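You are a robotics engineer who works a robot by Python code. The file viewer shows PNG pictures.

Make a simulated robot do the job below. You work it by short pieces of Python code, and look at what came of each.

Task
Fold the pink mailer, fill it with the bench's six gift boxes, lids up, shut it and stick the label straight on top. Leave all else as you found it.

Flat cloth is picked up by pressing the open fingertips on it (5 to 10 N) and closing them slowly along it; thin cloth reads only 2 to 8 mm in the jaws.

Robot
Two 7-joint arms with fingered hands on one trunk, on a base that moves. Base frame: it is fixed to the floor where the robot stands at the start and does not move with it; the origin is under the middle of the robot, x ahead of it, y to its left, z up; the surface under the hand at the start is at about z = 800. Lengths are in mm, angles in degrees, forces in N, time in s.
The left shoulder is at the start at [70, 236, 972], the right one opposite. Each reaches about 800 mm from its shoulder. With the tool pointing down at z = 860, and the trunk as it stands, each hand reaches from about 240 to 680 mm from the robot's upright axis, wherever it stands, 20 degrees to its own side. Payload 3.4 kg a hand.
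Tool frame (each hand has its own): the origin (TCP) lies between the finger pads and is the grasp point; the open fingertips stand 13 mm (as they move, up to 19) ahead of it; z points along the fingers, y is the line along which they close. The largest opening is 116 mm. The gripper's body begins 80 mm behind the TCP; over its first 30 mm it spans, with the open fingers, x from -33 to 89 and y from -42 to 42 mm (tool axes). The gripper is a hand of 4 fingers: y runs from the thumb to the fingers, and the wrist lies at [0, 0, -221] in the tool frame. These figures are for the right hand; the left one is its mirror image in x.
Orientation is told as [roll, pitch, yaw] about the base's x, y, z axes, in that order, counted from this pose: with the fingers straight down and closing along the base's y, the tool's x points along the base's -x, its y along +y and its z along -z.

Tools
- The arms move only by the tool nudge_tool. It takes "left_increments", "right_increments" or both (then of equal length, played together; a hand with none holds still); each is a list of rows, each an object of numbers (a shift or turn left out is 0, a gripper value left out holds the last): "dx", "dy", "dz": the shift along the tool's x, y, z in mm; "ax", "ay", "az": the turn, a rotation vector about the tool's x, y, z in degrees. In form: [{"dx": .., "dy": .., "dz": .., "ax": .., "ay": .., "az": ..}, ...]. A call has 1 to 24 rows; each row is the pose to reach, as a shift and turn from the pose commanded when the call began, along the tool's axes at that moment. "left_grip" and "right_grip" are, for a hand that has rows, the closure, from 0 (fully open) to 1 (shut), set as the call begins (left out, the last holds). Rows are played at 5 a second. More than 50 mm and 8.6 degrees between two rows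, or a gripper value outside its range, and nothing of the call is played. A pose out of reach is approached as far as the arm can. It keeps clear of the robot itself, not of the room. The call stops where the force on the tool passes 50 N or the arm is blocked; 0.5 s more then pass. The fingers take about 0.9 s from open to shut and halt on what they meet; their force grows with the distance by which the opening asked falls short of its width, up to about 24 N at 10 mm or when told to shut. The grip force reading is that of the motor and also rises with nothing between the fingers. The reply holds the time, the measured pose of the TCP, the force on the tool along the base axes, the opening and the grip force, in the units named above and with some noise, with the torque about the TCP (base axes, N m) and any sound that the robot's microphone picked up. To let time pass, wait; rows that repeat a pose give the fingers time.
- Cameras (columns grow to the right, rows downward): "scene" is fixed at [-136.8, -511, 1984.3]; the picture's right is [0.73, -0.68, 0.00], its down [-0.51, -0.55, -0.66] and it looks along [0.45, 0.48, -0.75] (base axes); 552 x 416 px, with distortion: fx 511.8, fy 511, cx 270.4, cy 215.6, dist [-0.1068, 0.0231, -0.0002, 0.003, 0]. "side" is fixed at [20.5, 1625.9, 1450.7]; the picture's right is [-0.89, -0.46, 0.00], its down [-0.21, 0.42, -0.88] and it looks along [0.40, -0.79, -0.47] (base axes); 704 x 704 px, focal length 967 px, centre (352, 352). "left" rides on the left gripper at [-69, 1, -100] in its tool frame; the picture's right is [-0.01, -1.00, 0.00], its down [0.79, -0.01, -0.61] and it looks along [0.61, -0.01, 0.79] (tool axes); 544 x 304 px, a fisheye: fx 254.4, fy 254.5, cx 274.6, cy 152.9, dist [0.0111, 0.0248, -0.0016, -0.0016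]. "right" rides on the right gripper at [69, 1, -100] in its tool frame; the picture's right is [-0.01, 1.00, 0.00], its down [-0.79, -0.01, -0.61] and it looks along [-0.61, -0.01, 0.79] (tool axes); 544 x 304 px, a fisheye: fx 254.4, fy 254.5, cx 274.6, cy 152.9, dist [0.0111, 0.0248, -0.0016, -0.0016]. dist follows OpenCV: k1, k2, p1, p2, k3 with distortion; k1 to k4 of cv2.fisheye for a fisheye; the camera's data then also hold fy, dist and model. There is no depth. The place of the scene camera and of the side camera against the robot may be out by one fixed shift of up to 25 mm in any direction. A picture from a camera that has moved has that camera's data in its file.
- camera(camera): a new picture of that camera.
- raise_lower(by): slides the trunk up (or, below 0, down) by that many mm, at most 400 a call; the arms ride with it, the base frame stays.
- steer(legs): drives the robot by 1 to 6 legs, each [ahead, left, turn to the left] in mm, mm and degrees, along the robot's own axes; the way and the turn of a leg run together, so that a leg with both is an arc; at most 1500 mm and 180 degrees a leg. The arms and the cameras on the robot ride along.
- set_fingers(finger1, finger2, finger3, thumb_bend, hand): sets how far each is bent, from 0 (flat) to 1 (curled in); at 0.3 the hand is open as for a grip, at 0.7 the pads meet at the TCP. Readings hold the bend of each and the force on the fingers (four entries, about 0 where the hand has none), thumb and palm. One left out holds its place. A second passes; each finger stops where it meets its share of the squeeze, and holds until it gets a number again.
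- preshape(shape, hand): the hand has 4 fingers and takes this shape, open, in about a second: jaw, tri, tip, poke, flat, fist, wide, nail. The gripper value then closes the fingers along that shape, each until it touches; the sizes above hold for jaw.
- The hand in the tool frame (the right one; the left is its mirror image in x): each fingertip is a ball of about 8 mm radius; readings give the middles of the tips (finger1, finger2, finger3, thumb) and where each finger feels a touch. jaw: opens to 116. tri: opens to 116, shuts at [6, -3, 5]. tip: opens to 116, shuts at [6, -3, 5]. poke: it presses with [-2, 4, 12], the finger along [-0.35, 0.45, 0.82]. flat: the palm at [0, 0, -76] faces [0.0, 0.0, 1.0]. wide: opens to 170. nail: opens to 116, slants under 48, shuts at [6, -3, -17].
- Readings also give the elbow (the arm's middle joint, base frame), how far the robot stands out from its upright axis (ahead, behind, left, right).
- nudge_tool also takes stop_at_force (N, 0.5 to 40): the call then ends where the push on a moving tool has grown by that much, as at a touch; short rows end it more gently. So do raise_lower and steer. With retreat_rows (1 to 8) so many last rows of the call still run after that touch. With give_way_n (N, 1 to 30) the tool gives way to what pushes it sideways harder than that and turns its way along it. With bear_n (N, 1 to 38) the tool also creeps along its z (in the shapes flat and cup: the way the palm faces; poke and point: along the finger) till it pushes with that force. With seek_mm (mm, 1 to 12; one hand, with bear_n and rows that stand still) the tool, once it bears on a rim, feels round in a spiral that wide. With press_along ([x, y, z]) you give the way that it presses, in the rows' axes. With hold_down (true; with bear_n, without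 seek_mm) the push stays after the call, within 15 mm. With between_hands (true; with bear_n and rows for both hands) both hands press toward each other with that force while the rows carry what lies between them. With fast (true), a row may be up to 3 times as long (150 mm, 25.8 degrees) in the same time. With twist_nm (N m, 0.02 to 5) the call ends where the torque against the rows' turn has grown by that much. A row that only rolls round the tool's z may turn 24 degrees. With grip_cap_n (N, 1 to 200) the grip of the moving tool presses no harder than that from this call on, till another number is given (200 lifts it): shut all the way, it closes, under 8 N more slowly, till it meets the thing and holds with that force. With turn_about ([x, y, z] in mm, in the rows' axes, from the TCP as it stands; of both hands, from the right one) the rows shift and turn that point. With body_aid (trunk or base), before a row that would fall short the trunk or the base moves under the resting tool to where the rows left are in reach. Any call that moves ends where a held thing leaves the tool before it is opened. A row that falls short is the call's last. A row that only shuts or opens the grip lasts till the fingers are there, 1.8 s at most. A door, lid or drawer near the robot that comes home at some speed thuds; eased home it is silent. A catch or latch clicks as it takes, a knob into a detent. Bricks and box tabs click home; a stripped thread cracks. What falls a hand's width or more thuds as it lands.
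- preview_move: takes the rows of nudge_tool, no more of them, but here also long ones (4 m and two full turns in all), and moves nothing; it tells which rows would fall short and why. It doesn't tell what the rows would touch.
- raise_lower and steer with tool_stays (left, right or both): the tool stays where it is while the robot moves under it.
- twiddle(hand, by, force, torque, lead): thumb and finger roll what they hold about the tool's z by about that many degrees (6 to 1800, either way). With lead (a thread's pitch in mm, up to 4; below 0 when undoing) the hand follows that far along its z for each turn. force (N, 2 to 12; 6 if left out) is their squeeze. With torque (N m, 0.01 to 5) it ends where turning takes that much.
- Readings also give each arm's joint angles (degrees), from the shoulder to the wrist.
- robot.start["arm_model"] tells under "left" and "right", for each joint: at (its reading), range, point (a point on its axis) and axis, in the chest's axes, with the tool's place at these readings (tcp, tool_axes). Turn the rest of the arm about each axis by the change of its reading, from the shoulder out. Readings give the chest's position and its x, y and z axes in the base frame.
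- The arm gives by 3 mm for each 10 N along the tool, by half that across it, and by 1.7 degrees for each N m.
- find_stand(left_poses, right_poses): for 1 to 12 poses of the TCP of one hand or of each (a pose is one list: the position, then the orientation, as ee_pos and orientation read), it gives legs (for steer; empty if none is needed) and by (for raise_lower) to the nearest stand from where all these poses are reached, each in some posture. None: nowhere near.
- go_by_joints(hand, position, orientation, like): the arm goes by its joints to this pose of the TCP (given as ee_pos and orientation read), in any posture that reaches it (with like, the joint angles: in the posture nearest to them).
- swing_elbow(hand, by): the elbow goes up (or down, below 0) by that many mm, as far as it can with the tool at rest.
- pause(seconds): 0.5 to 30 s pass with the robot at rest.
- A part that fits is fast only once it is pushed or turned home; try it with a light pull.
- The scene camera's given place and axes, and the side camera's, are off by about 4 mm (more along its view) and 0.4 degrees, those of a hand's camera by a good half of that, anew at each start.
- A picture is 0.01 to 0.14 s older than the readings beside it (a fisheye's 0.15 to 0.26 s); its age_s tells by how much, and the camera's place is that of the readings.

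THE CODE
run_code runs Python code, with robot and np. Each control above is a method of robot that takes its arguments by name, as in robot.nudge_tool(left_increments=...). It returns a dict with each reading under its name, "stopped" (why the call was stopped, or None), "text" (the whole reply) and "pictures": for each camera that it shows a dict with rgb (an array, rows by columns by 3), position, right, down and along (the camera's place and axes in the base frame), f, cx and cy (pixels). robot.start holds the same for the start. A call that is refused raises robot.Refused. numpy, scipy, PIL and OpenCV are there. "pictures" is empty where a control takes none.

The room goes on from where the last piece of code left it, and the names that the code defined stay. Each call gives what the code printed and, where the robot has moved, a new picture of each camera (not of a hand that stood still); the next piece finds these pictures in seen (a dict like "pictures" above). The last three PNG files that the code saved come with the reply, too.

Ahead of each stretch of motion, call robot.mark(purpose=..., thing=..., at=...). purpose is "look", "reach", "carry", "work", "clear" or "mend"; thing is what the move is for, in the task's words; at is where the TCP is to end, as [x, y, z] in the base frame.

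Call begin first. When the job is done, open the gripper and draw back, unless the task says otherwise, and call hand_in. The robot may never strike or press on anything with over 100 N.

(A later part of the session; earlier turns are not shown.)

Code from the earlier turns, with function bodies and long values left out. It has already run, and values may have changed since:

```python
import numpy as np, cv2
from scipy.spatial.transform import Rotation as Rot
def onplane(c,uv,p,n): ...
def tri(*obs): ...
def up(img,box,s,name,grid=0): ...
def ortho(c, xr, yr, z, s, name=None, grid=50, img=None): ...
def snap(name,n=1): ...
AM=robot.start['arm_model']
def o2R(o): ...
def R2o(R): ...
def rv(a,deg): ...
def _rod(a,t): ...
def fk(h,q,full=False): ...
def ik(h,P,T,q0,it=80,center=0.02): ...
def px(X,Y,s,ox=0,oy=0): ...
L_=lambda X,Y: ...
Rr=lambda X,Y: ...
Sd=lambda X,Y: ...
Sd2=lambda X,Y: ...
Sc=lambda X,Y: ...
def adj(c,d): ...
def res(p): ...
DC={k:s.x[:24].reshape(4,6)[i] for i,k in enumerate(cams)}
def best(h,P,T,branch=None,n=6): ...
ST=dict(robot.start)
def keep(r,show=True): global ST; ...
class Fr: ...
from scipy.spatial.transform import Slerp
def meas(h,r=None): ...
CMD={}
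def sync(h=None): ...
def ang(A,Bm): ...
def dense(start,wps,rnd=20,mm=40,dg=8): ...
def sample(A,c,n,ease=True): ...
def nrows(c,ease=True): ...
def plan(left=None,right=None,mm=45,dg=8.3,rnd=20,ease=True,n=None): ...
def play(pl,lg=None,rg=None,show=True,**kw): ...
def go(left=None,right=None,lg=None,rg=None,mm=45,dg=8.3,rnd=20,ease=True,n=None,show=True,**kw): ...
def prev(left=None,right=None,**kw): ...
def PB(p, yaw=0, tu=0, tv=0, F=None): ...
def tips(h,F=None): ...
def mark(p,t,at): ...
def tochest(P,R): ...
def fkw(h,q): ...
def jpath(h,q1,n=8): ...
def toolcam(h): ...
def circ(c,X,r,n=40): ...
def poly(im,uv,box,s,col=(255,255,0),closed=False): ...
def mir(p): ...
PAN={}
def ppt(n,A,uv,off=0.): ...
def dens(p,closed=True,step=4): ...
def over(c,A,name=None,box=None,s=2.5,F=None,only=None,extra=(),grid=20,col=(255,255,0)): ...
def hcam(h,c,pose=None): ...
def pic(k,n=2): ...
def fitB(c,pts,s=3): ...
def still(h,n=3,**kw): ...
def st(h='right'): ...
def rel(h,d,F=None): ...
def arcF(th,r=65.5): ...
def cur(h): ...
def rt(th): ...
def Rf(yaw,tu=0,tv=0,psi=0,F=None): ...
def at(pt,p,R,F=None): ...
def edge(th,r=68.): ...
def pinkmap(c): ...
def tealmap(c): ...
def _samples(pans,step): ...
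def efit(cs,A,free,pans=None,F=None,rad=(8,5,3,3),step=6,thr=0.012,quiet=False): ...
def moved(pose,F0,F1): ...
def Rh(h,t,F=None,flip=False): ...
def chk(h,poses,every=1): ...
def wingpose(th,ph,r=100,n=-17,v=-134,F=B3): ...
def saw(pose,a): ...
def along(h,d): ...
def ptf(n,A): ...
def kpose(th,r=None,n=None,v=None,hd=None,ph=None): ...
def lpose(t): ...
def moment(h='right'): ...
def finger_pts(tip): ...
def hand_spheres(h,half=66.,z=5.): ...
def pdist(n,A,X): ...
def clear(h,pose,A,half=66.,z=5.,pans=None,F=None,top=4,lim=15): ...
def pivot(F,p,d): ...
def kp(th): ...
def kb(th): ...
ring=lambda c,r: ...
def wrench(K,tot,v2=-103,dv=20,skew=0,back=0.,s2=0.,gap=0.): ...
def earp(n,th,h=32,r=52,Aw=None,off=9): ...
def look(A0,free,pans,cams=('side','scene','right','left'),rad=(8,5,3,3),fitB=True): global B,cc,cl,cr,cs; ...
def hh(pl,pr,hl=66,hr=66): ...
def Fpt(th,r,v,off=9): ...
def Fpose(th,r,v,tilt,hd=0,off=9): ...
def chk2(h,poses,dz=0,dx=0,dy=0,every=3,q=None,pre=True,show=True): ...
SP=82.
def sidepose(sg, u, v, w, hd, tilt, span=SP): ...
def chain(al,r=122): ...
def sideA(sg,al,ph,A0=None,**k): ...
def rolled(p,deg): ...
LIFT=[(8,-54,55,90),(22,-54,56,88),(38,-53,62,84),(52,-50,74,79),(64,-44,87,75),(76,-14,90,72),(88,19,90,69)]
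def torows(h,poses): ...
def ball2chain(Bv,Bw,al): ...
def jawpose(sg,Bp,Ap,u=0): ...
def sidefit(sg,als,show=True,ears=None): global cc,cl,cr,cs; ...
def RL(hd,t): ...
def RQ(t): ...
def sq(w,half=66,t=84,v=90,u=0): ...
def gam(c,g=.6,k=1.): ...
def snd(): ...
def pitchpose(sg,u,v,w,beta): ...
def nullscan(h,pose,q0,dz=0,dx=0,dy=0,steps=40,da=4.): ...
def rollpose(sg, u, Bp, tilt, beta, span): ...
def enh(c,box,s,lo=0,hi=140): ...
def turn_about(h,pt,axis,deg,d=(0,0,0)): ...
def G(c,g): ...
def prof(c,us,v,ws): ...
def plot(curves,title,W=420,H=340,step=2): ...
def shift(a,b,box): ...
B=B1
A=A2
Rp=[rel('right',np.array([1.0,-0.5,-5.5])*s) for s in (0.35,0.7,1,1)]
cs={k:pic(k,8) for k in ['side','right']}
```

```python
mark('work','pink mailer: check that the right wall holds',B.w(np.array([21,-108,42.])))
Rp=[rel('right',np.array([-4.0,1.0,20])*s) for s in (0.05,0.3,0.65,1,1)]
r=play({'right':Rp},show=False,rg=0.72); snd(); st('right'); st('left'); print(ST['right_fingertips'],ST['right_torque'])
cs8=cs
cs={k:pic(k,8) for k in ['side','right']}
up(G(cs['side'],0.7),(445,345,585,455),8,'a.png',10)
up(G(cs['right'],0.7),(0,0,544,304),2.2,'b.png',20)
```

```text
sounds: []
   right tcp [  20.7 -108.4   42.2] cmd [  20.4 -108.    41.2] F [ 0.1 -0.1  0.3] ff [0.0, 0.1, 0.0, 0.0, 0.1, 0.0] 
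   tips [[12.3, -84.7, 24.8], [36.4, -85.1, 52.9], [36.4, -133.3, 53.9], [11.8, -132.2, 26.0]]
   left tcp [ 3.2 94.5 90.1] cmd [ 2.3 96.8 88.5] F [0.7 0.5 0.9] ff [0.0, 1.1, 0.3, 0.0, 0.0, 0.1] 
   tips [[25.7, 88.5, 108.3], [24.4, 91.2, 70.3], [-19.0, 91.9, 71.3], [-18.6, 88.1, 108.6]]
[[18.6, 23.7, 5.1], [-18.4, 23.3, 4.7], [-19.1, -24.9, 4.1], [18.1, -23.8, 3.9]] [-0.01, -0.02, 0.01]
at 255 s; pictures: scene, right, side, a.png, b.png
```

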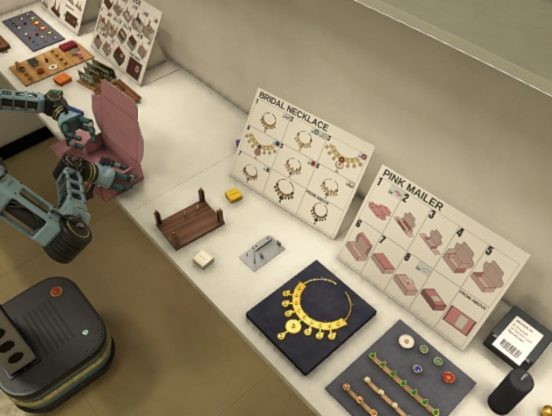

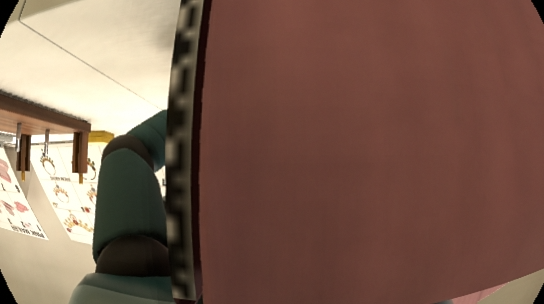

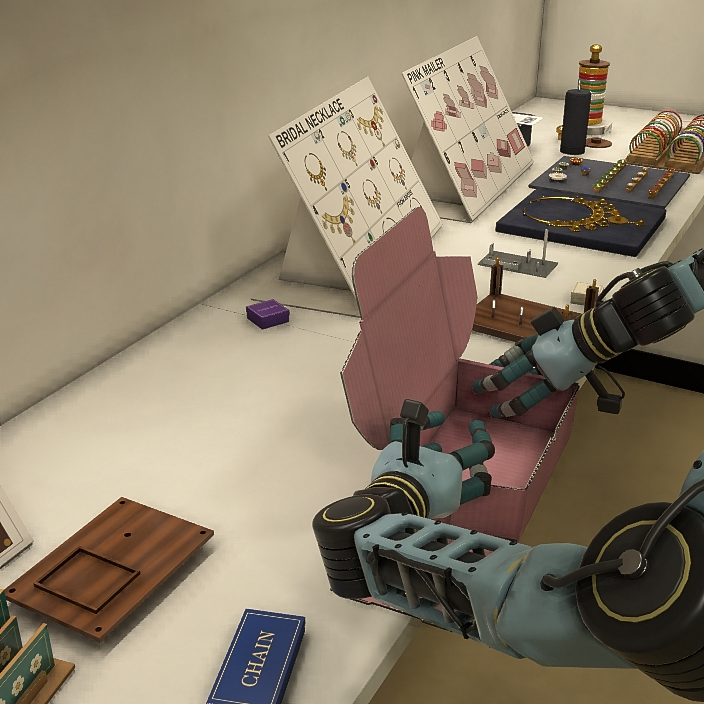

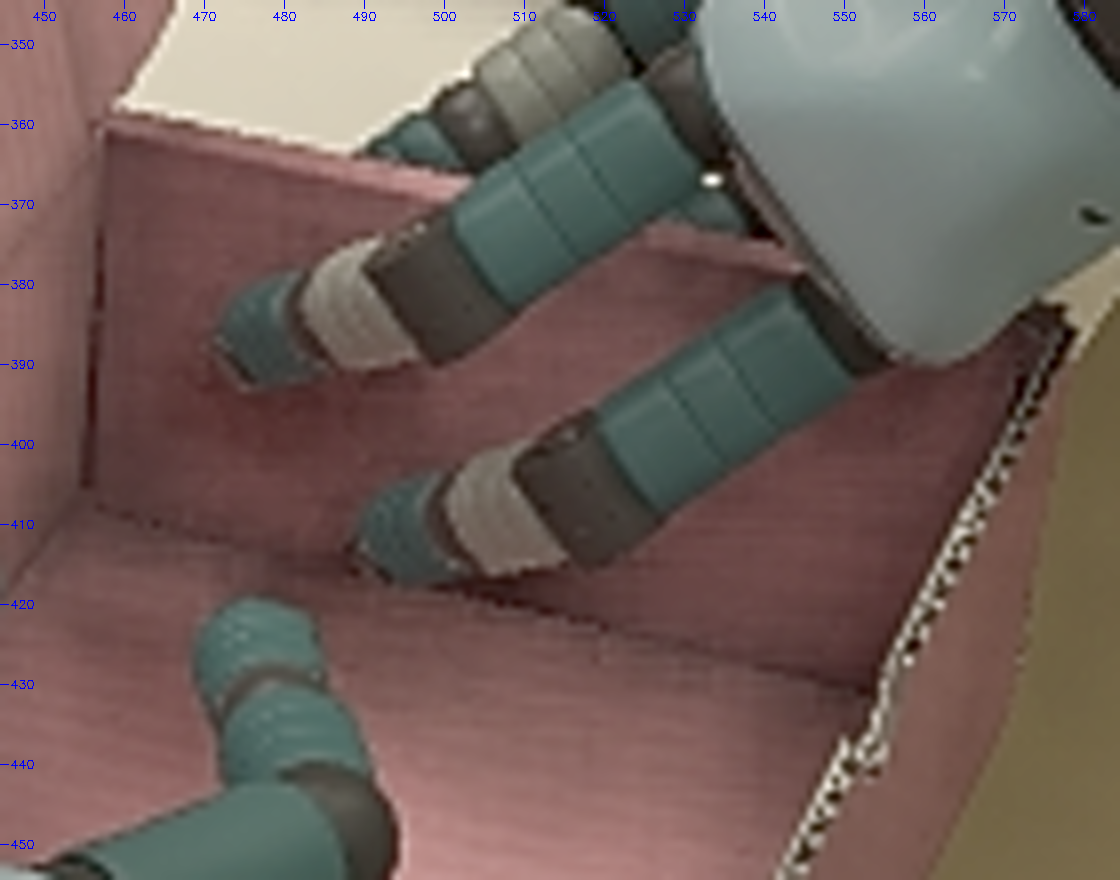

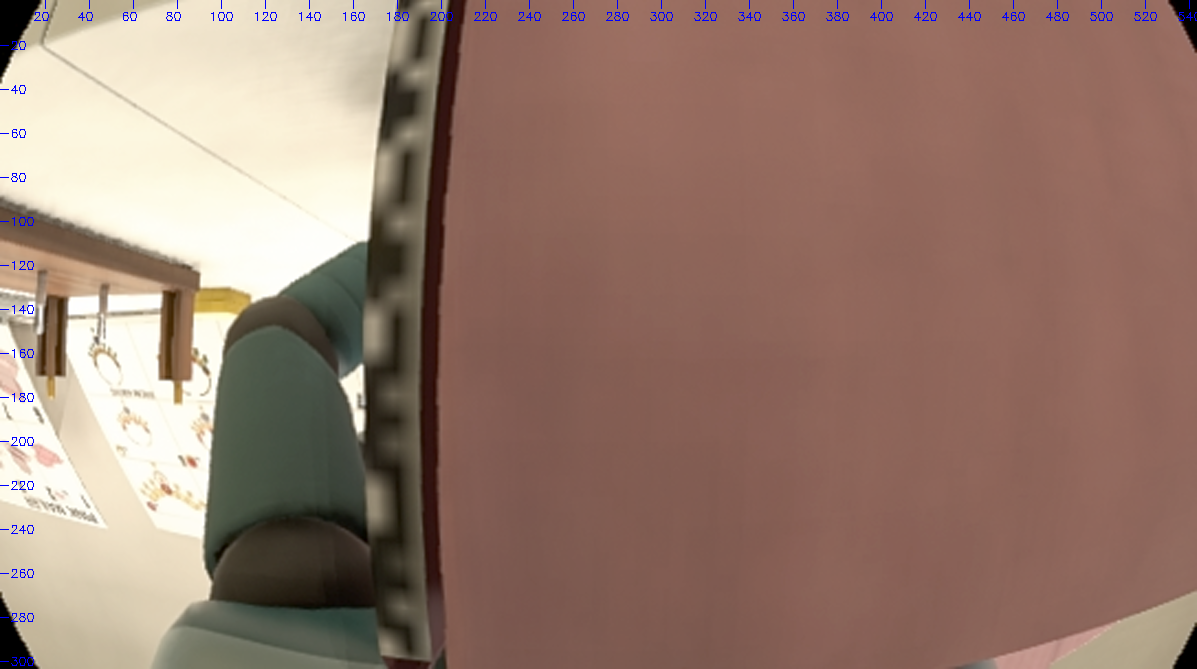

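```python
print([k for k in ST if k.startswith('left')])
LOG=[]
_keep0=keep
def keep(r,show=True):
    LOG.append(r.get('text')); return _keep0(r,show)
print(LIFT,SP,DC)
print(AM['left']['range'],AM['right']['range'])
```

```text
['left_ee_pos', 'left_orientation', 'left_force', 'left_torque', 'left_gripper_width', 'left_finger_force', 'left_shape', 'left_bend', 'left_finger forces', 'left_fingertips', 'left_joint angles', 'left_elbow', "left joints allow a turn about the tool's z of", 'left_mean force', 'left_still pressing with', 'left_touch']
[(8, -54, 55, 90), (22, -54, 56, 88), (38, -53, 62, 84), (52, -50, 74, 79), (64, -44, 87, 75), (76, -14, 90, 72), (88, 19, 90, 69)] 82.0 {'left': array([ 0.366523  , -1.13813454,  0.85934607, -0.02001069,  0.02325163,
       -0.05363146]), 'right': array([-0.33047241,  1.07177672,  0.40651696,  0.10434448,  0.19532433,
        0.10991229]), 'side': array([  0.2944572 ,   1.84246534, -14.06068561,  -0.09284423,
         0.08610069,   0.05571777]), 'scene': array([11.48328853, -4.97294867, -8.34058949, -0.34179749,  0.0734301 ,
       -0.33461389])}
[[-66.0, 170.0], [-23.0, 147.0], [-147.0, 147.0], [2.0, 144.0], [-164.0, 164.0], [-115.0, 115.0], [-172.0, 172.0]] [[-66.0, 170.0], [-23.0, 147.0], [-147.0, 147.0], [2.0, 144.0], [-164.0, 164.0], [-115.0, 115.0], [-172.0, 172.0]]
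at 255 s; pictures: none, as the robot has not moved
```

```python
cs={k:pic(k,4) for k in ['side','right','left','scene']}
A=sideA(-1,90,180,A,F=88.5,K=89,efL=84,ekL=84)
B,A=efit([cs['side'],cs['scene'],cs['left']],A,['x','y','yaw','F','K','lid'],pans=['F','K','lid','T','oR','iL','oL'],rad=(4,3,2,2))
sync()
over(cs['scene'],A,'a.png',(0,60,200,230),5)
S=62.; GS=1-(S-16)/116
def RP(u,v,w,t,b=45): return rollpose(1,u,(-v,w),t,b,S)
def ch(al,r=108): v,w=chain(al,r); return -v,w
def circ(t,Av=124.5,Aw=49): return Av-S*np.cos(np.radians(t)),Aw+S*np.sin(np.radians(t))
Lpre=[RP(-95,250,-32,90),RP(-64,224,-30,90)]
Llift=[RP(-64,*ch(5),90),RP(-64,*ch(20),90),RP(-62,*ch(35),89),RP(-58,*ch(50),87),RP(-50,*ch(65),84),RP(-38,*ch(80),80),RP(-27,*ch(90),76)]
Lroll=[RP(-18,*circ(62,127),62),RP(-10,*circ(46),46),RP(-3,*circ(28),28),RP(2,*circ(12,124.5,47),12),RP(5,*circ(0,124.5,41),0)]
def contact(pose,Aa,half=S/2):
    Sx,N=hand_spheres('left',half); X=B.l(Sx[:,:3]@pose[1].T+pose[0]); best=(99,)
    for n in ('oL','sL','iL'):
        d=pdist(n,Aa,X)-Sx[:,3]; i=d.argmin()
        if d[i]<best[0]: R,t=ptf(n,Aa); best=(round(float(d[i]),1),n,N[i],((X[i]-t)@R)[:2].round())
    return best
al=0;ph=0
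oth=[n for n in PAN if n not in('oL','sL','iL')]
for p in Lpre+Llift:
    while contact(p,sideA(1,al,0))[0]<0 and al<90: al+=1
    print('lift',al,contact(p,sideA(1,al,0)),clear('left',p,A,S/2,pans=oth))
for p in Lroll:
    Sx,N=hand_spheres('left',S/2); X=B.l(Sx[:,:3]@p[1].T+p[0])
    while (pdist('iL',sideA(1,90,ph),X)-Sx[:,3])[:28].min()<0 and ph<180: ph+=2
    print('roll',ph,contact(p,sideA(1,90,ph)),clear('left',p,A,S/2,pans=oth))
```

```text
fit {'x': 304.6, 'y': 743.9, 'yaw': 2.2, 'F': 90.1, 'K': 87.8, 'lid': -10.5} n [144, 179, 33] med 0.29
lift 0 (28.2, 'iL', 'f2_1', array([-72., 281.])) []
lift 0 (7.3, 'iL', 'f2_5', array([-57., 271.])) [(12.9, 'bench', 'f2_0')]
lift 9 (0.4, 'iL', 'f1_3', array([-76., 237.])) [(12.9, 'bench', 'f3_0')]
lift 23 (1.7, 'iL', 'f1_3', array([-76., 239.])) [(12.7, 'bench', 'f3_0')]
lift 36 (0.1, 'iL', 'f1_2', array([-70., 235.])) [(10.1, 'bench', 'f3_0')]
lift 50 (0.0, 'iL', 'f1_0', array([-58., 224.])) [(13.8, 'bench', 'f3_0')]
lift 65 (0.0, 'iL', 'f1_0', array([-50., 224.])) []
lift 80 (-0.0, 'iL', 'f1_0', array([-38., 224.])) []
lift 90 (-0.0, 'iL', 'f1_0', array([-27., 224.])) [(12.9, 'efL', 'th_0')]
roll 46 (0.5, 'iL', 'f1_0', array([-18., 222.])) [(-1.0, 'efL', 'th_0')]
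roll 74 (-0.5, 'oL', 'th_0', array([-10., 164.])) [(-4.3, 'efL', 'th_0'), (8.2, 'ekL', 'th_0')]
roll 98 (-0.5, 'oL', 'th_0', array([ -3., 164.])) [(-4.4, 'efL', 'th_0'), (1.5, 'ekL', 'th_0')]
roll 118 (-0.5, 'oL', 'th_0', array([  2., 162.])) [(-2.8, 'ekL', 'th_0'), (-1.0, 'efL', 'th_0')]
roll 134 (-0.5, 'oL', 'f3_0', array([ 32., 183.])) [(-4.6, 'ekL', 'th_0'), (0.5, 'efL', 'th_1')]
at 255 s; pictures: a.png
```

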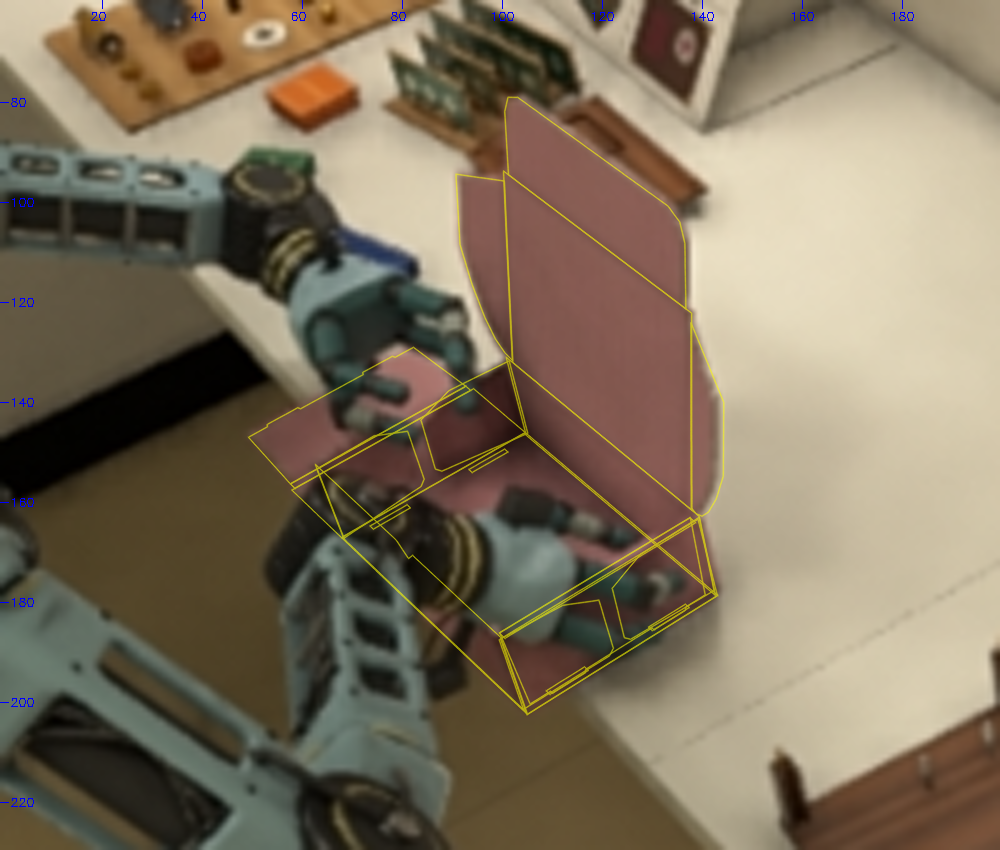

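```python
Lpre=[RP(-92,252,-34,90),RP(-60,224,-30,90)]
Llift=[RP(-60,*ch(5),90),RP(-60,*ch(20),90),RP(-60,*ch(35),89),RP(-57,*ch(50),87),RP(-50,*ch(65),84),RP(-38,*ch(80),80),RP(-27,*ch(90),76)]
P,R=CMD['left']
def mixR(R0_,R1,s): return Slerp([0,1],Rot.from_matrix([R0_,R1]))(s).as_matrix()
Ltr=[(P+B.R@[0,12,16],R),(B.w(np.array([-25,170,112.])),mixR(R,Lpre[0][1],.25)),(B.w(np.array([-115,262,70.])),mixR(R,Lpre[0][1],.75)),(Lpre[0][0]+B.R@[-18,14,20],Lpre[0][1]),Lpre[0],Lpre[1]]
HOLD=PB([15,-36,15.3]); GH=0.35
P,R=CMD['right']
Rtr=[(P+B.R@[-4,0,30],R),(B.w(np.array([15,-106,100.])),mixR(R,HOLD[1],.35)),(B.w(np.array([15,-45,102.])),mixR(R,HOLD[1],.8)),PB([15,-36,55]),PB([15,-36,24])]
pl=plan(left=Ltr,right=Rtr,rnd=15); print(len(pl['left']))
for i,(a,b) in enumerate(zip(pl['left'],pl['right'])):
    print(i,B.l(a[0]).round(),clear('left',a,A,28,top=2,lim=12),'|',B.l(b[0]).round(),clear('right',b,A,46,top=2,lim=12),hh(a,b,30,46)[0])
w,q=chk2('left',pl['left'],every=3); print(w)
full=plan(left=Ltr+Llift+Lroll)['left']
w,q=chk2('left',full[len(pl['left'])-2:],every=2,q=q,pre=False); print(w)
print(chk2('right',pl['right'],every=4)[0])
```

```text
15
0 [  5. 108. 106.] [(8.4, 'wL', 'f2_7')] | [  19. -113.   55.] [(11.6, 'F', 'cam'), (11.9, 'efR', 'cam')] 136.8
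1 [ -6. 130. 109.] [] | [  16. -112.   75.] [] 154.8
2 [-17. 153. 111.] [] | [  16. -110.   83.] [] 173.3
3 [-29. 174. 110.] [] | [  15. -108.   90.] [] 191.5
4 [-44. 189. 103.] [] | [  15. -107.   96.] [] 206.9
5 [-59. 205.  96.] [] | [  15. -100.  100.] [] 215.9
6 [-74. 220.  89.] [] | [ 15. -88. 101.] [] 221.9
7 [-89. 235.  82.] [] | [ 15. -77. 101.] [] 229.6
8 [-104.  251.   75.] [] | [ 15. -65. 101.] [] 239.0
9 [-114.  264.   59.] [] | [ 15. -53. 102.] [] 247.0
10 [-109.  271.   21.] [] | [ 15. -44.  94.] [] 252.0
11 [-104.  278.  -17.] [] | [ 15. -40.  75.] [] 260.4
12 [-91. 276. -55.] [] | [ 15. -37.  53.] [(8.1, 'iR', 'th_5'), (8.1, 'sR', 'th_5')] 258.9
13 [-65. 254. -63.] [] | [ 15. -36.  34.] [(-0.1, 'iR', 'f3_7'), (-0.1, 'sR', 'f3_7')] 227.6
14 [-50. 241. -61.] [(7.8, 'iL', 'f2_5'), (8.9, 'bench', 'f2_0')] | [ 15. -36.  24.] [(-0.8, 'iR', 'f3_7'), (0.9, 'sR', 'f3_7')] 207.0
0 [ 10  27 -15  80 113 -78  -6] err 0.0 marg 37 elbow [-285.  377.  194.] wrist [  9. 327. 133.]
3 [-12  31   2  99 109 -72 -23] err 0.0 marg 43 elbow [-370.  406.  198.] wrist [-69. 386. 158.]
6 [-30  21  18 108 105 -71 -50] err 0.0 marg 36 elbow [-457.  374.  201.] wrist [-162.  417.  139.]
9 [-37   6  29 103 108 -76 -85] err 0.0 marg 29 elbow [-498.  315.  200.] wrist [-243.  440.   90.]
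12 [ -16    4   32   60  111  -84 -131] err 0.0 marg 27 elbow [-411.  299.  165.] wrist [-247.  432.  -55.]
14 [ -10    1   30   57  107  -80 -132] err 0.0 marg 24 elbow [-384.  284.  159.] wrist [-207.  398.  -61.]
(0, 24)
0 [ -12    2   31   57  108  -82 -132] err 0.0 marg 25 elbow [-390.  290.  160.] wrist [-222.  411.  -63.]
2 [ -22   -2   26   85  108  -72 -117] err 0.0 marg 21 elbow [-441.  272.  170.] wrist [-207.  389.   13.]
4 [ -31    1   14  109   99  -54 -106] err 0.0 marg 24 elbow [-477.  279.  184.] wrist [-190.  332.   95.]
6 [-30  12  -1 119  73 -35 -86] err 0.0 marg 25 elbow [-466.  324.  186.] wrist [-167.  277.  147.]
8 [-27  13  -8 124  38 -38 -64] err 0.0 marg 20 elbow [-451.  325.  181.] wrist [-159.  239.  184.]
10 [-21  12 -16 127  11 -49 -54] err 0.0 marg 17 elbow [-430.  315.  172.] wrist [-152.  196.  210.]
12 [-14  12 -26 124  -9 -60 -47] err 0.0 marg 20 elbow [-398.  312.  164.] wrist [-146.  149.  222.]
14 [ -7  12 -36 119 -22 -70 -45] err 0.0 marg 25 elbow [-366.  304.  161.] wrist [-142.  105.  218.]
15 [ -5  12 -38 117 -25 -73 -45] err 0.0 marg 27 elbow [-357.  302.  160.] wrist [-142.   93.  215.]
(0, 17)
0 [ 21  40 -64 118 -10 -70 -18] err 0.0 marg 26 elbow [-304. -369.  224.] wrist [-148. -109.  201.]
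4 [ 30  37 -58 121  16 -86 -29] err 0.0 marg 23 elbow [-266. -362.  238.] wrist [-108. -104.  280.]
8 [ 51  29 -69 108  42 -92 -25] err 0.0 marg 23 elbow [-194. -330.  280.] wrist [-49. -64. 313.]
12 [ 63  20 -84  85  65 -84 -28] err 0.0 marg 31 elbow [-153. -289.  315.] wrist [ 13. -37. 274.]
14 [ 63  18 -87  81  65 -80 -29] err 0.0 marg 35 elbow [-153. -282.  309.] wrist [ 15. -36. 245.]
(0, 22)
at 255 s; pictures: none, as the robot has not moved
```

```python
HOLD=PB([14,-33,15.3]); GH=0.655
P,R=CMD['right']
Rtr=[(P+B.R@[-4,0,30],R),(B.w(np.array([14,-106,100.])),mixR(R,HOLD[1],.35)),(B.w(np.array([14,-42,102.])),mixR(R,HOLD[1],.85)),PB([14,-33,60]),PB([14,-33,19])]
pl=plan(left=Ltr,right=Rtr,rnd=15)
print([clear('right',b,A,28,top=1,lim=12) for b in pl['right']])
PRESSL=pitchpose(1,5,112,19,45)
for p in Lroll+[PRESSL]: print(hh(p,HOLD,31,28),clear('left',p,sideA(1,90,180),31 if p is not PRESSL else 11,pans=['F','K','lid','wL','sL','base']))
print([clear('right',HOLD,sideA(1,90,ph),28,pans=['iL'],lim=30) for ph in range(80,150,10)])
print(B.l(PRESSL[0]),R2o(PRESSL[1]))
```

```text
[[(11.7, 'F', 'cam')], [], [], [(11.8, 'oR', 'th_0')], [], [(10.9, 'oR', 'th_0')], [(9.8, 'sR', 'th_0')], [], [], [], [], [], [], [(9.8, 'iR', 'f3_7')], [(4.0, 'base', 'f1_0')]]
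(75.7, 'f1_0', 'f1_7') [(14.3, 'sL', 'th_0')]
(55.7, 'f1_0', 'f1_7') [(13.2, 'sL', 'th_0')]
(37.2, 'f1_0', 'f1_7') [(12.4, 'sL', 'f3_0')]
(22.5, 'f1_2', 'f1_7') [(5.6, 'sL', 'f3_0')]
(7.5, 'f1_5', 'f1_7') [(-0.3, 'sL', 'f3_0')]
(16.0, 'f1_7', 'f1_7') [(0.9, 'sL', 'body'), (6.0, 'F', 'body'), (7.6, 'base', 'f1_0'), (9.6, 'bench', 'f1_0')]
[[(2.3, 'bench', 'f1_0'), (26.5, 'iL', 'f2_9')], [(2.3, 'bench', 'f1_0'), (18.8, 'iL', 'f2_8')], [(2.3, 'bench', 'f1_0'), (12.4, 'iL', 'f2_7')], [(2.3, 'bench', 'f1_0'), (11.6, 'iL', 'f2_7')], [(2.3, 'bench', 'f1_0'), (18.5, 'iL', 'f2_7')], [(2.3, 'bench', 'f1_0'), (29.1, 'iL', 'f2_7')], [(2.3, 'bench', 'f1_0')]]
[ 16.3137085  112.          34.55634919] [   0.           45.         -177.78782032]
at 255 s; pictures: none, as the robot has not moved
```

```python
HOLD=PB([14,-34,15.3])
Rtr=[(P+B.R@[-4,0,30],R),(B.w(np.array([14,-106,101.])),mixR(R,HOLD[1],.35)),(B.w(np.array([14,-42,103.])),mixR(R,HOLD[1],.85)),PB([14,-34,60]),PB([14,-34,19])]
pl=plan(left=Ltr,right=Rtr,rnd=15,n=16)
pr=plan(right=Rtr,rnd=15,n=13)['right']+[PB([14,-34,w]) for w in (13,9,7)]
pl['right']=pr
mark('reach','pink mailer: left side wall',Lpre[1][0])
r=play(pl,lg=GS,rg=GH); st('left'); st('right')
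cs={k:pic(k,3) for k in ['side','right','left','scene']}
over(cs['left'],A,'a.png',None,2.2)
over(cs['side'],A,'b.png',(300,380,600,680),3.5)
```

```text
t=258.3 stop=None
  l pos [244.6, 983.8, 736.5] ori [90.2, 0.0, -132.8] F [-0.2, 0.2, -0.3] w 45.0 gf 0.1
  r pos [319.3, 711.6, 815.9] ori [-0.1, 0.0, 2.2] F [1.2, -0.2, 23.4] w 38.9 gf 2.7
   left tcp [-50.7 242.  -63.5] cmd [-50.1 241.  -61. ] F [-0.2  0.2 -0.3] ff [0.1, 0.1, 0.0, 0.0, 0.0, 0.1] 
   tips [[-60.6, 225.0, -31.8], [-33.4, 251.8, -32.5], [-33.8, 252.7, -94.6], [-60.7, 225.0, -94.4]]
   right tcp [ 13.4 -32.9  15.9] cmd [ 14. -34.   7.] F [ 1.2 -0.2 23.4] ff [6.0, 5.3, 0.4, 0.1, 12.0, 0.1] 
   tips [[-5.5, -8.7, 12.0], [31.8, -9.6, 11.2], [31.8, -54.5, 11.6], [-4.3, -61.3, 12.2]]
at 258 s; pictures: scene, right, left, side, a.png, b.png
```

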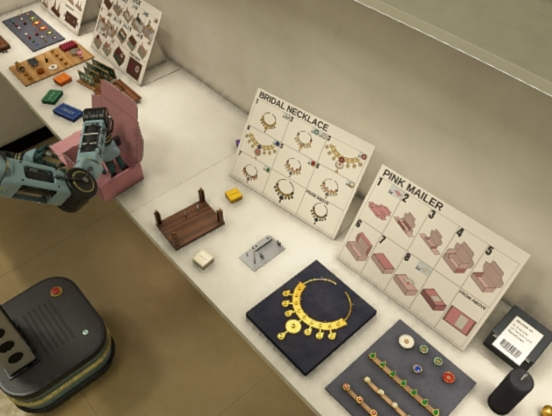

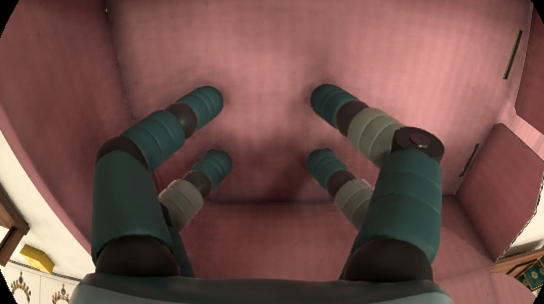

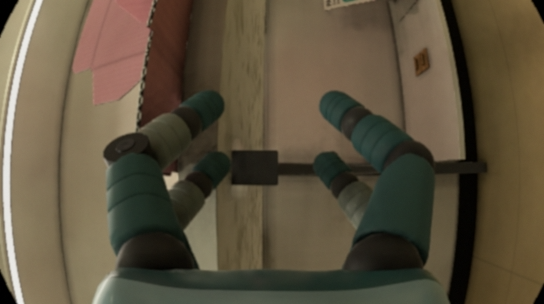

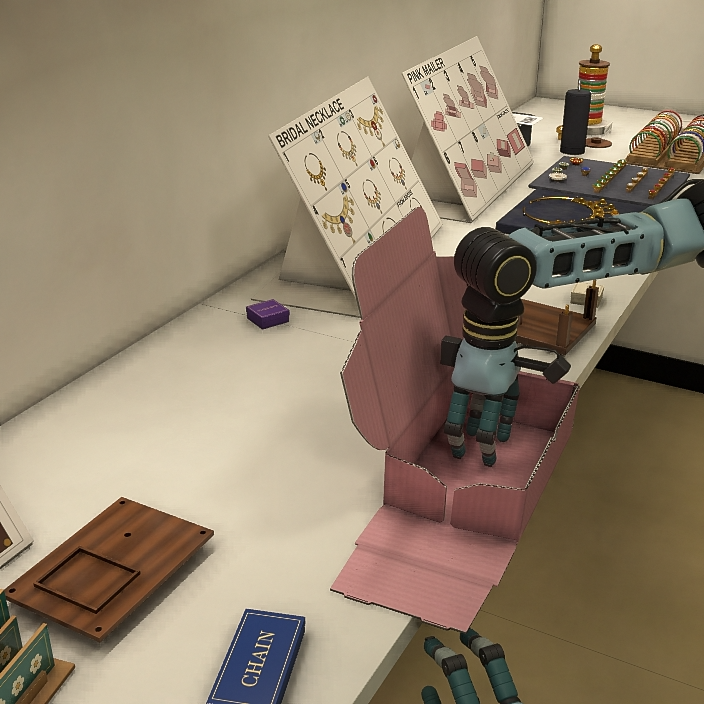

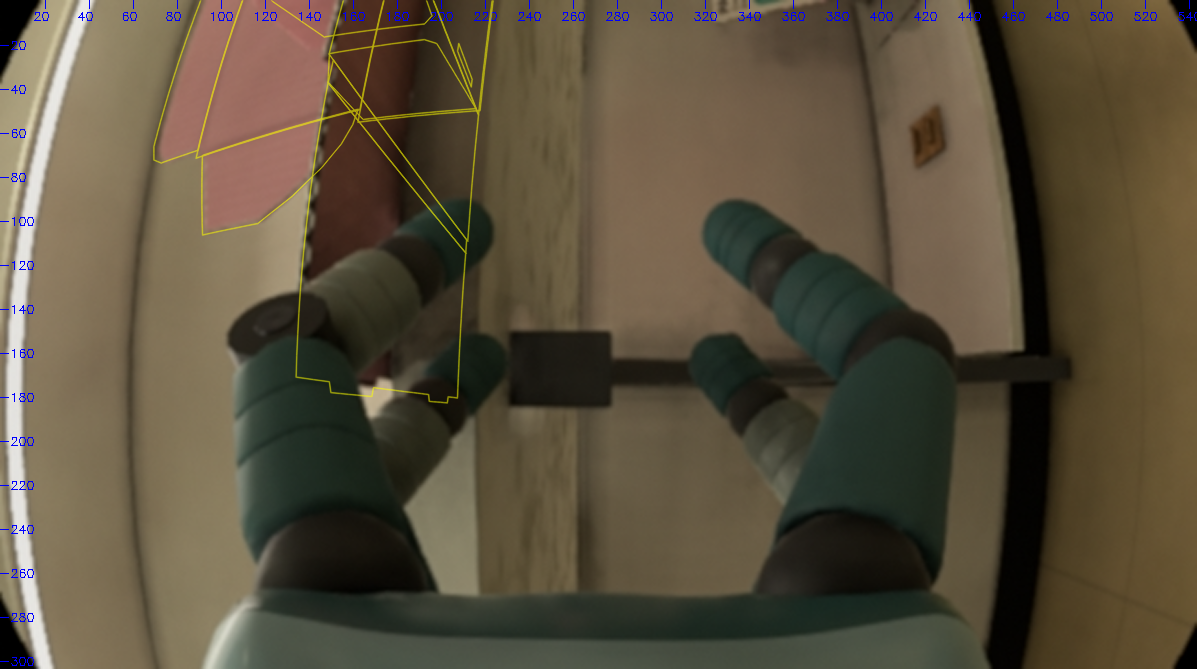

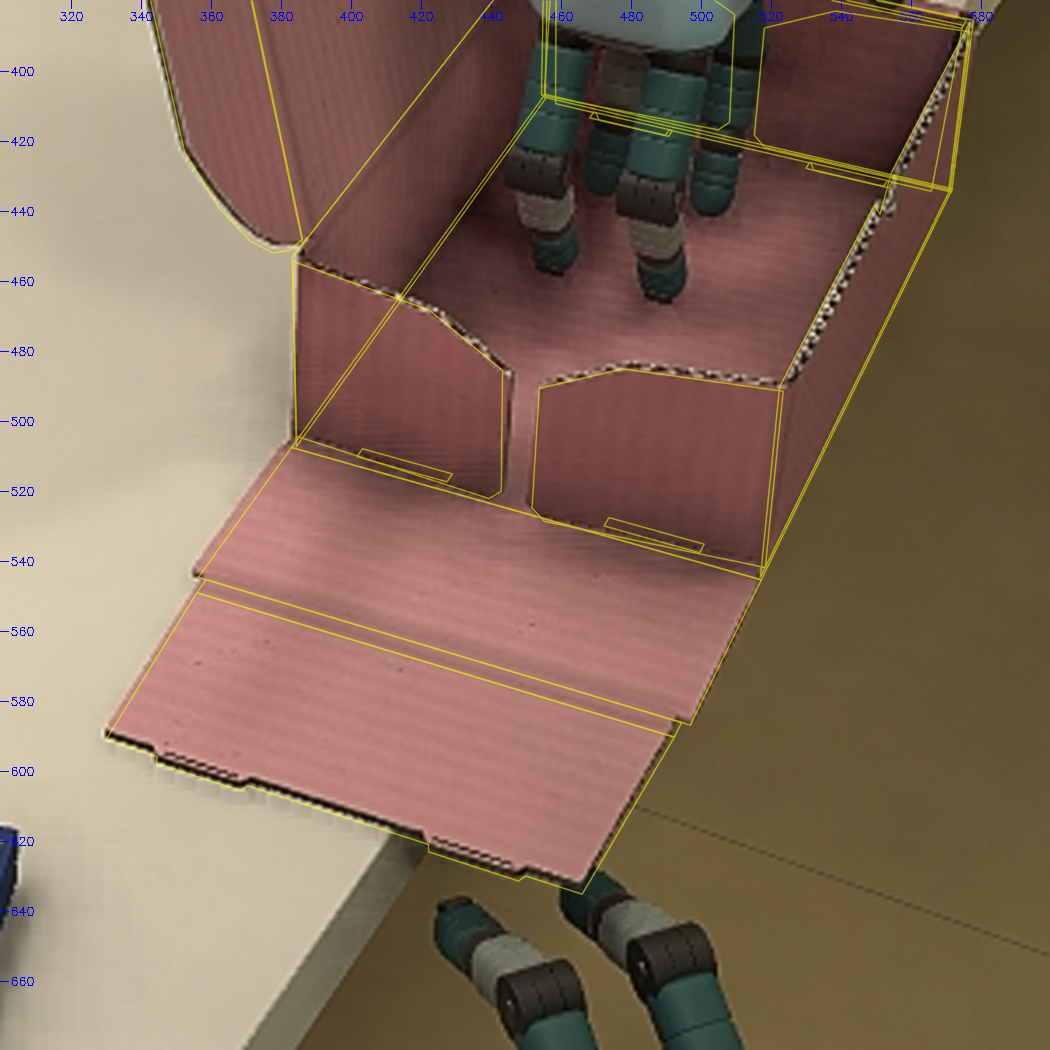

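```python
B,A=efit([cs['side'],cs['scene']],A,['x','y','yaw','F','K','lid'],pans=['F','K','lid','T','iL','oL','ekL','efL'],rad=(3,2,2))
sync('left')
Llift=[RP(-60,*ch(5),90),RP(-60,*ch(20),90),RP(-60,*ch(35),89),RP(-57,*ch(50),87),RP(-50,*ch(65),84),RP(-38,*ch(80),80),RP(-27,*ch(90),76)]
Lroll=[RP(-18,*circ(62,126.5),62),RP(-10,*circ(46),46),RP(-3,*circ(28),28),RP(2,*circ(12,124.5,47),12),RP(5,*circ(0,124.5,41),0)]
mark('work','pink mailer: fold left side wall',Lroll[1][0])
r=go(left=Llift+Lroll[:2],mm=20,dg=6,rnd=6); st('left'); st('right')
cs={k:pic(k,3) for k in ['side','right','left','scene']}
A1=sideA(1,90,74,A)
over(cs['left'],A1,'a.png',None,2.2,only=['oL','sL','iL','F'])
over(cs['side'],A1,'b.png',(340,380,600,620),4,only=['oL','sL','iL','F','base'])
over(cs['right'],A1,'c.png',(300,0,544,304),3.3,only=['oL','sL','iL','F','base'])
```

```text
fit {'x': 304.8, 'y': 742.7, 'yaw': 2.1, 'F': 90.1, 'K': 89.1, 'lid': -12.3} n [256, 154] med 0.51
t=262.3 stop=None
  l pos [299.0, 858.7, 887.1] ori [55.8, 29.4, -142.1] F [-1.7, 0.5, 2.0] w 45.7 gf 0.0
  r pos [319.6, 711.3, 816.1] ori [-0.3, -0.2, 2.2] F [-0.3, -2.3, 23.1] w 38.8 gf 0.7
   left tcp [ -1.5 116.2  87.1] cmd [-1.000e-01  1.152e+02  8.310e+01] F [-1.7  0.6  2. ] ff [2.6, 0.0, 0.1, 0.0, 0.0, 0.0] 
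   tips [[-11.3, 81.9, 98.1], [15.9, 101.7, 116.2], [15.5, 145.5, 72.2], [-11.3, 126.4, 53.1]]
   right tcp [ 13.7 -31.9  16.1] cmd [ 14.  -32.7   7. ] F [-0.4 -2.3 23.1] ff [3.8, 4.7, 2.5, 0.0, 12.7, 0.0] 
   tips [[-5.3, -7.7, 12.0], [32.0, -8.6, 11.3], [33.6, -57.3, 12.9], [-4.0, -60.3, 12.5]]
at 262 s; pictures: scene, left, side, a.png, b.png, c.png
```

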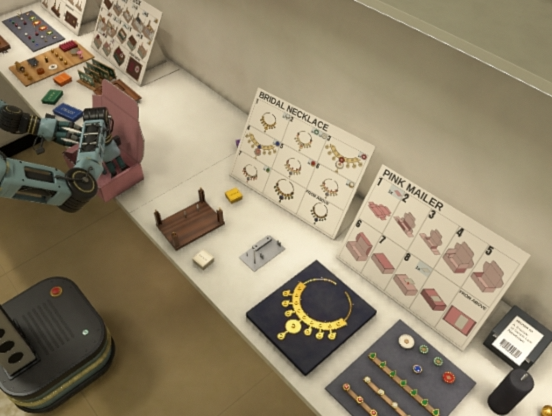

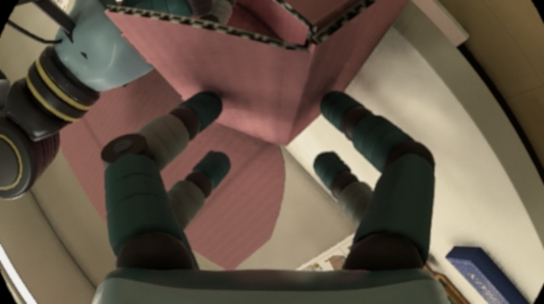

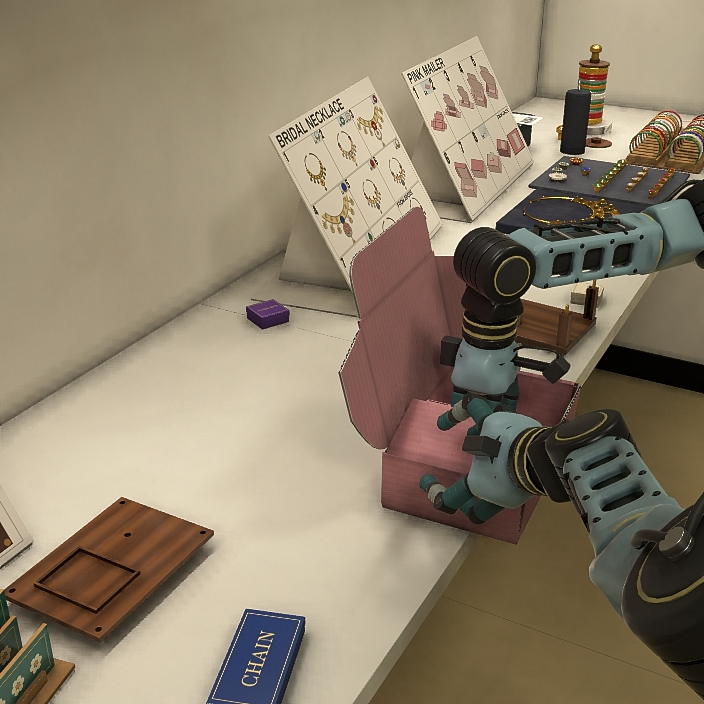

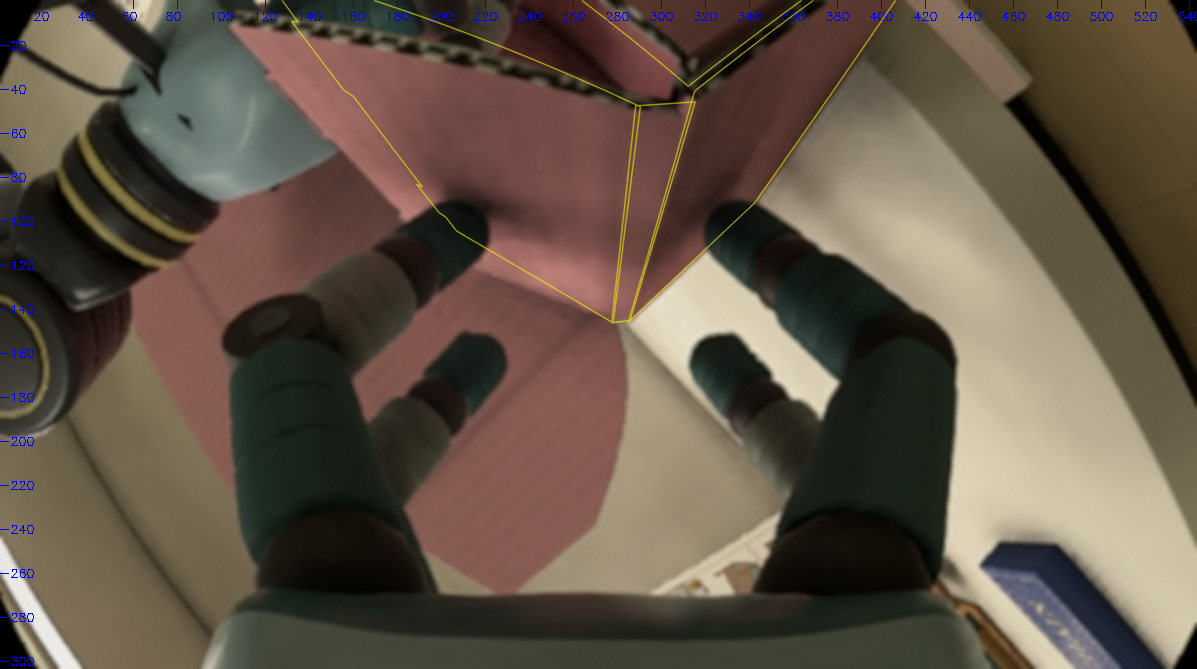

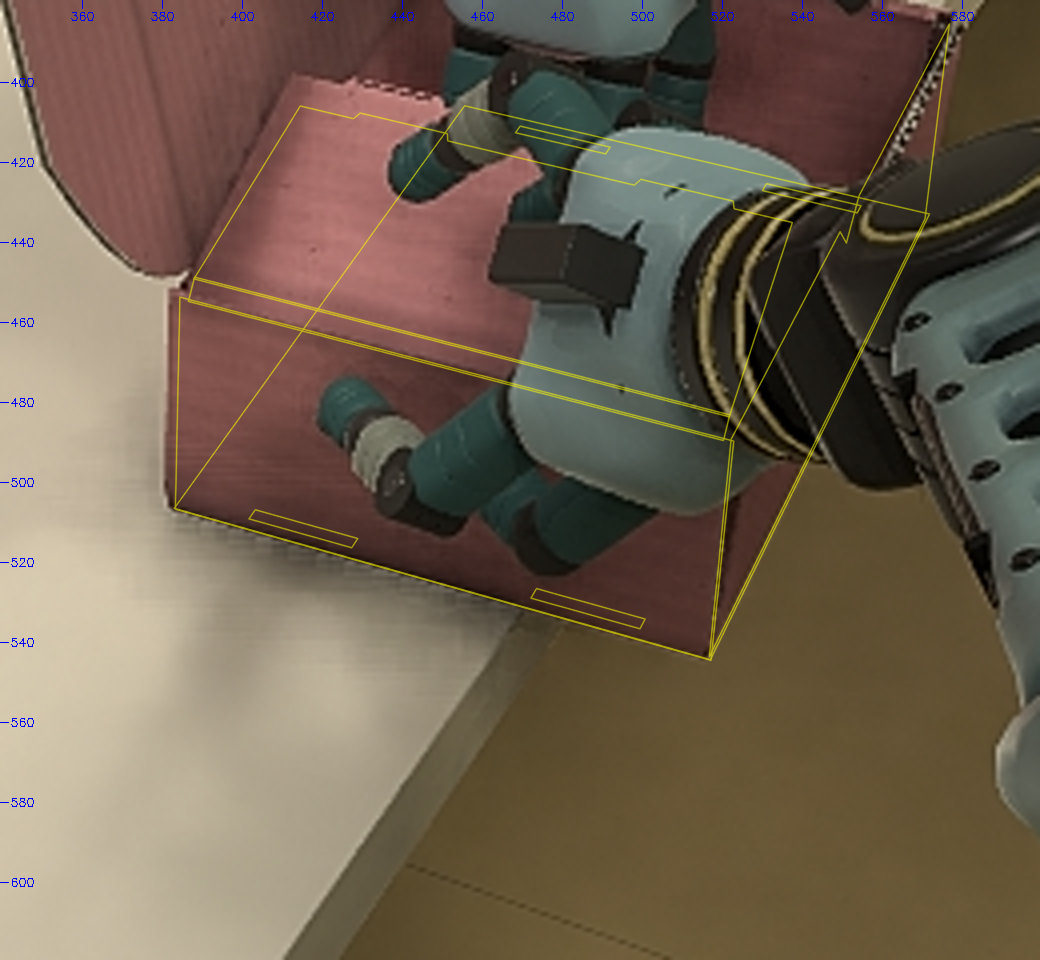

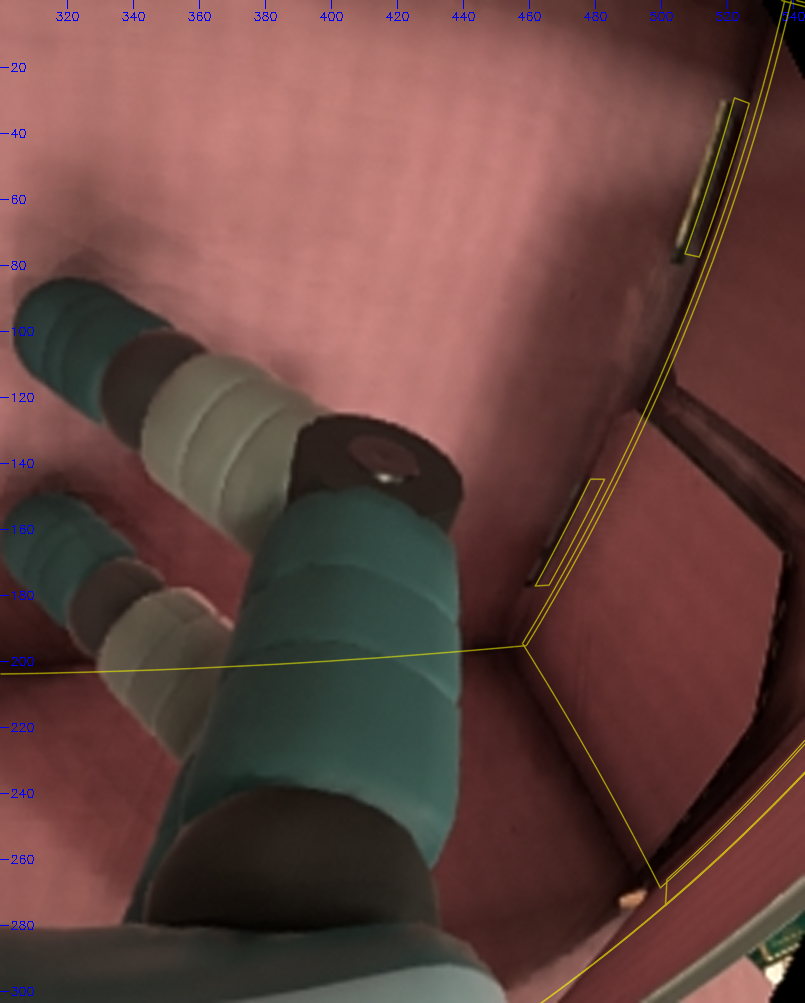

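```python
sync('left')
Lroll=[RP(-3,*circ(28,124.3),28),RP(2,*circ(12,124,47),12),RP(5,*circ(1,124,41),1)]
mark('work','pink mailer: fold left side wall',Lroll[-1][0])
r=go(left=Lroll,mm=20,dg=6.5,rnd=6,show=False); st('left'); st('right')
cs={k:pic(k,3) for k in ['side','right','left']}
A1=sideA(1,90,134,A)
over(cs['left'],A1,'a.png',None,2.2,only=['oL','sL','iL','F'])
over(cs['side'],A1,'b.png',(340,380,600,620),4,only=['oL','sL','iL','F','base'])
over(cs['right'],A1,'c.png',(300,0,544,304),3.3,only=['oL','sL','iL','F','base'])
```

```text
! off by [-12.2  15.7  22.2]
  >> left hand out of reach, approached as far as the arm can: row 3 (row 3: joint 5 at its end (1 is at the shoulder); short by 4.0 mm and 5.0 degrees)
   left tcp [  3.3 109.5  80.7] cmd [  3.5 109.4  80.3] F [-0.3  0.   2.1] ff [2.4, 0.0, 0.0, 0.0, 0.9, 0.0] 
   tips [[-7.3, 77.2, 84.2], [19.5, 95.6, 103.9], [19.5, 135.9, 74.0], [-7.2, 124.5, 49.1]]
   right tcp [ 13.5 -31.8  16.7] cmd [ 14.  -32.7   7. ] F [-1.3 -2.6 23.7] ff [4.1, 5.2, 2.4, 0.1, 12.5, 0.0] 
   tips [[-5.7, -6.4, 12.7], [32.9, -7.5, 12.4], [33.4, -57.2, 13.4], [-4.2, -60.2, 13.1]]
at 264 s; pictures: scene, left, side, a.png, b.png, c.png
```

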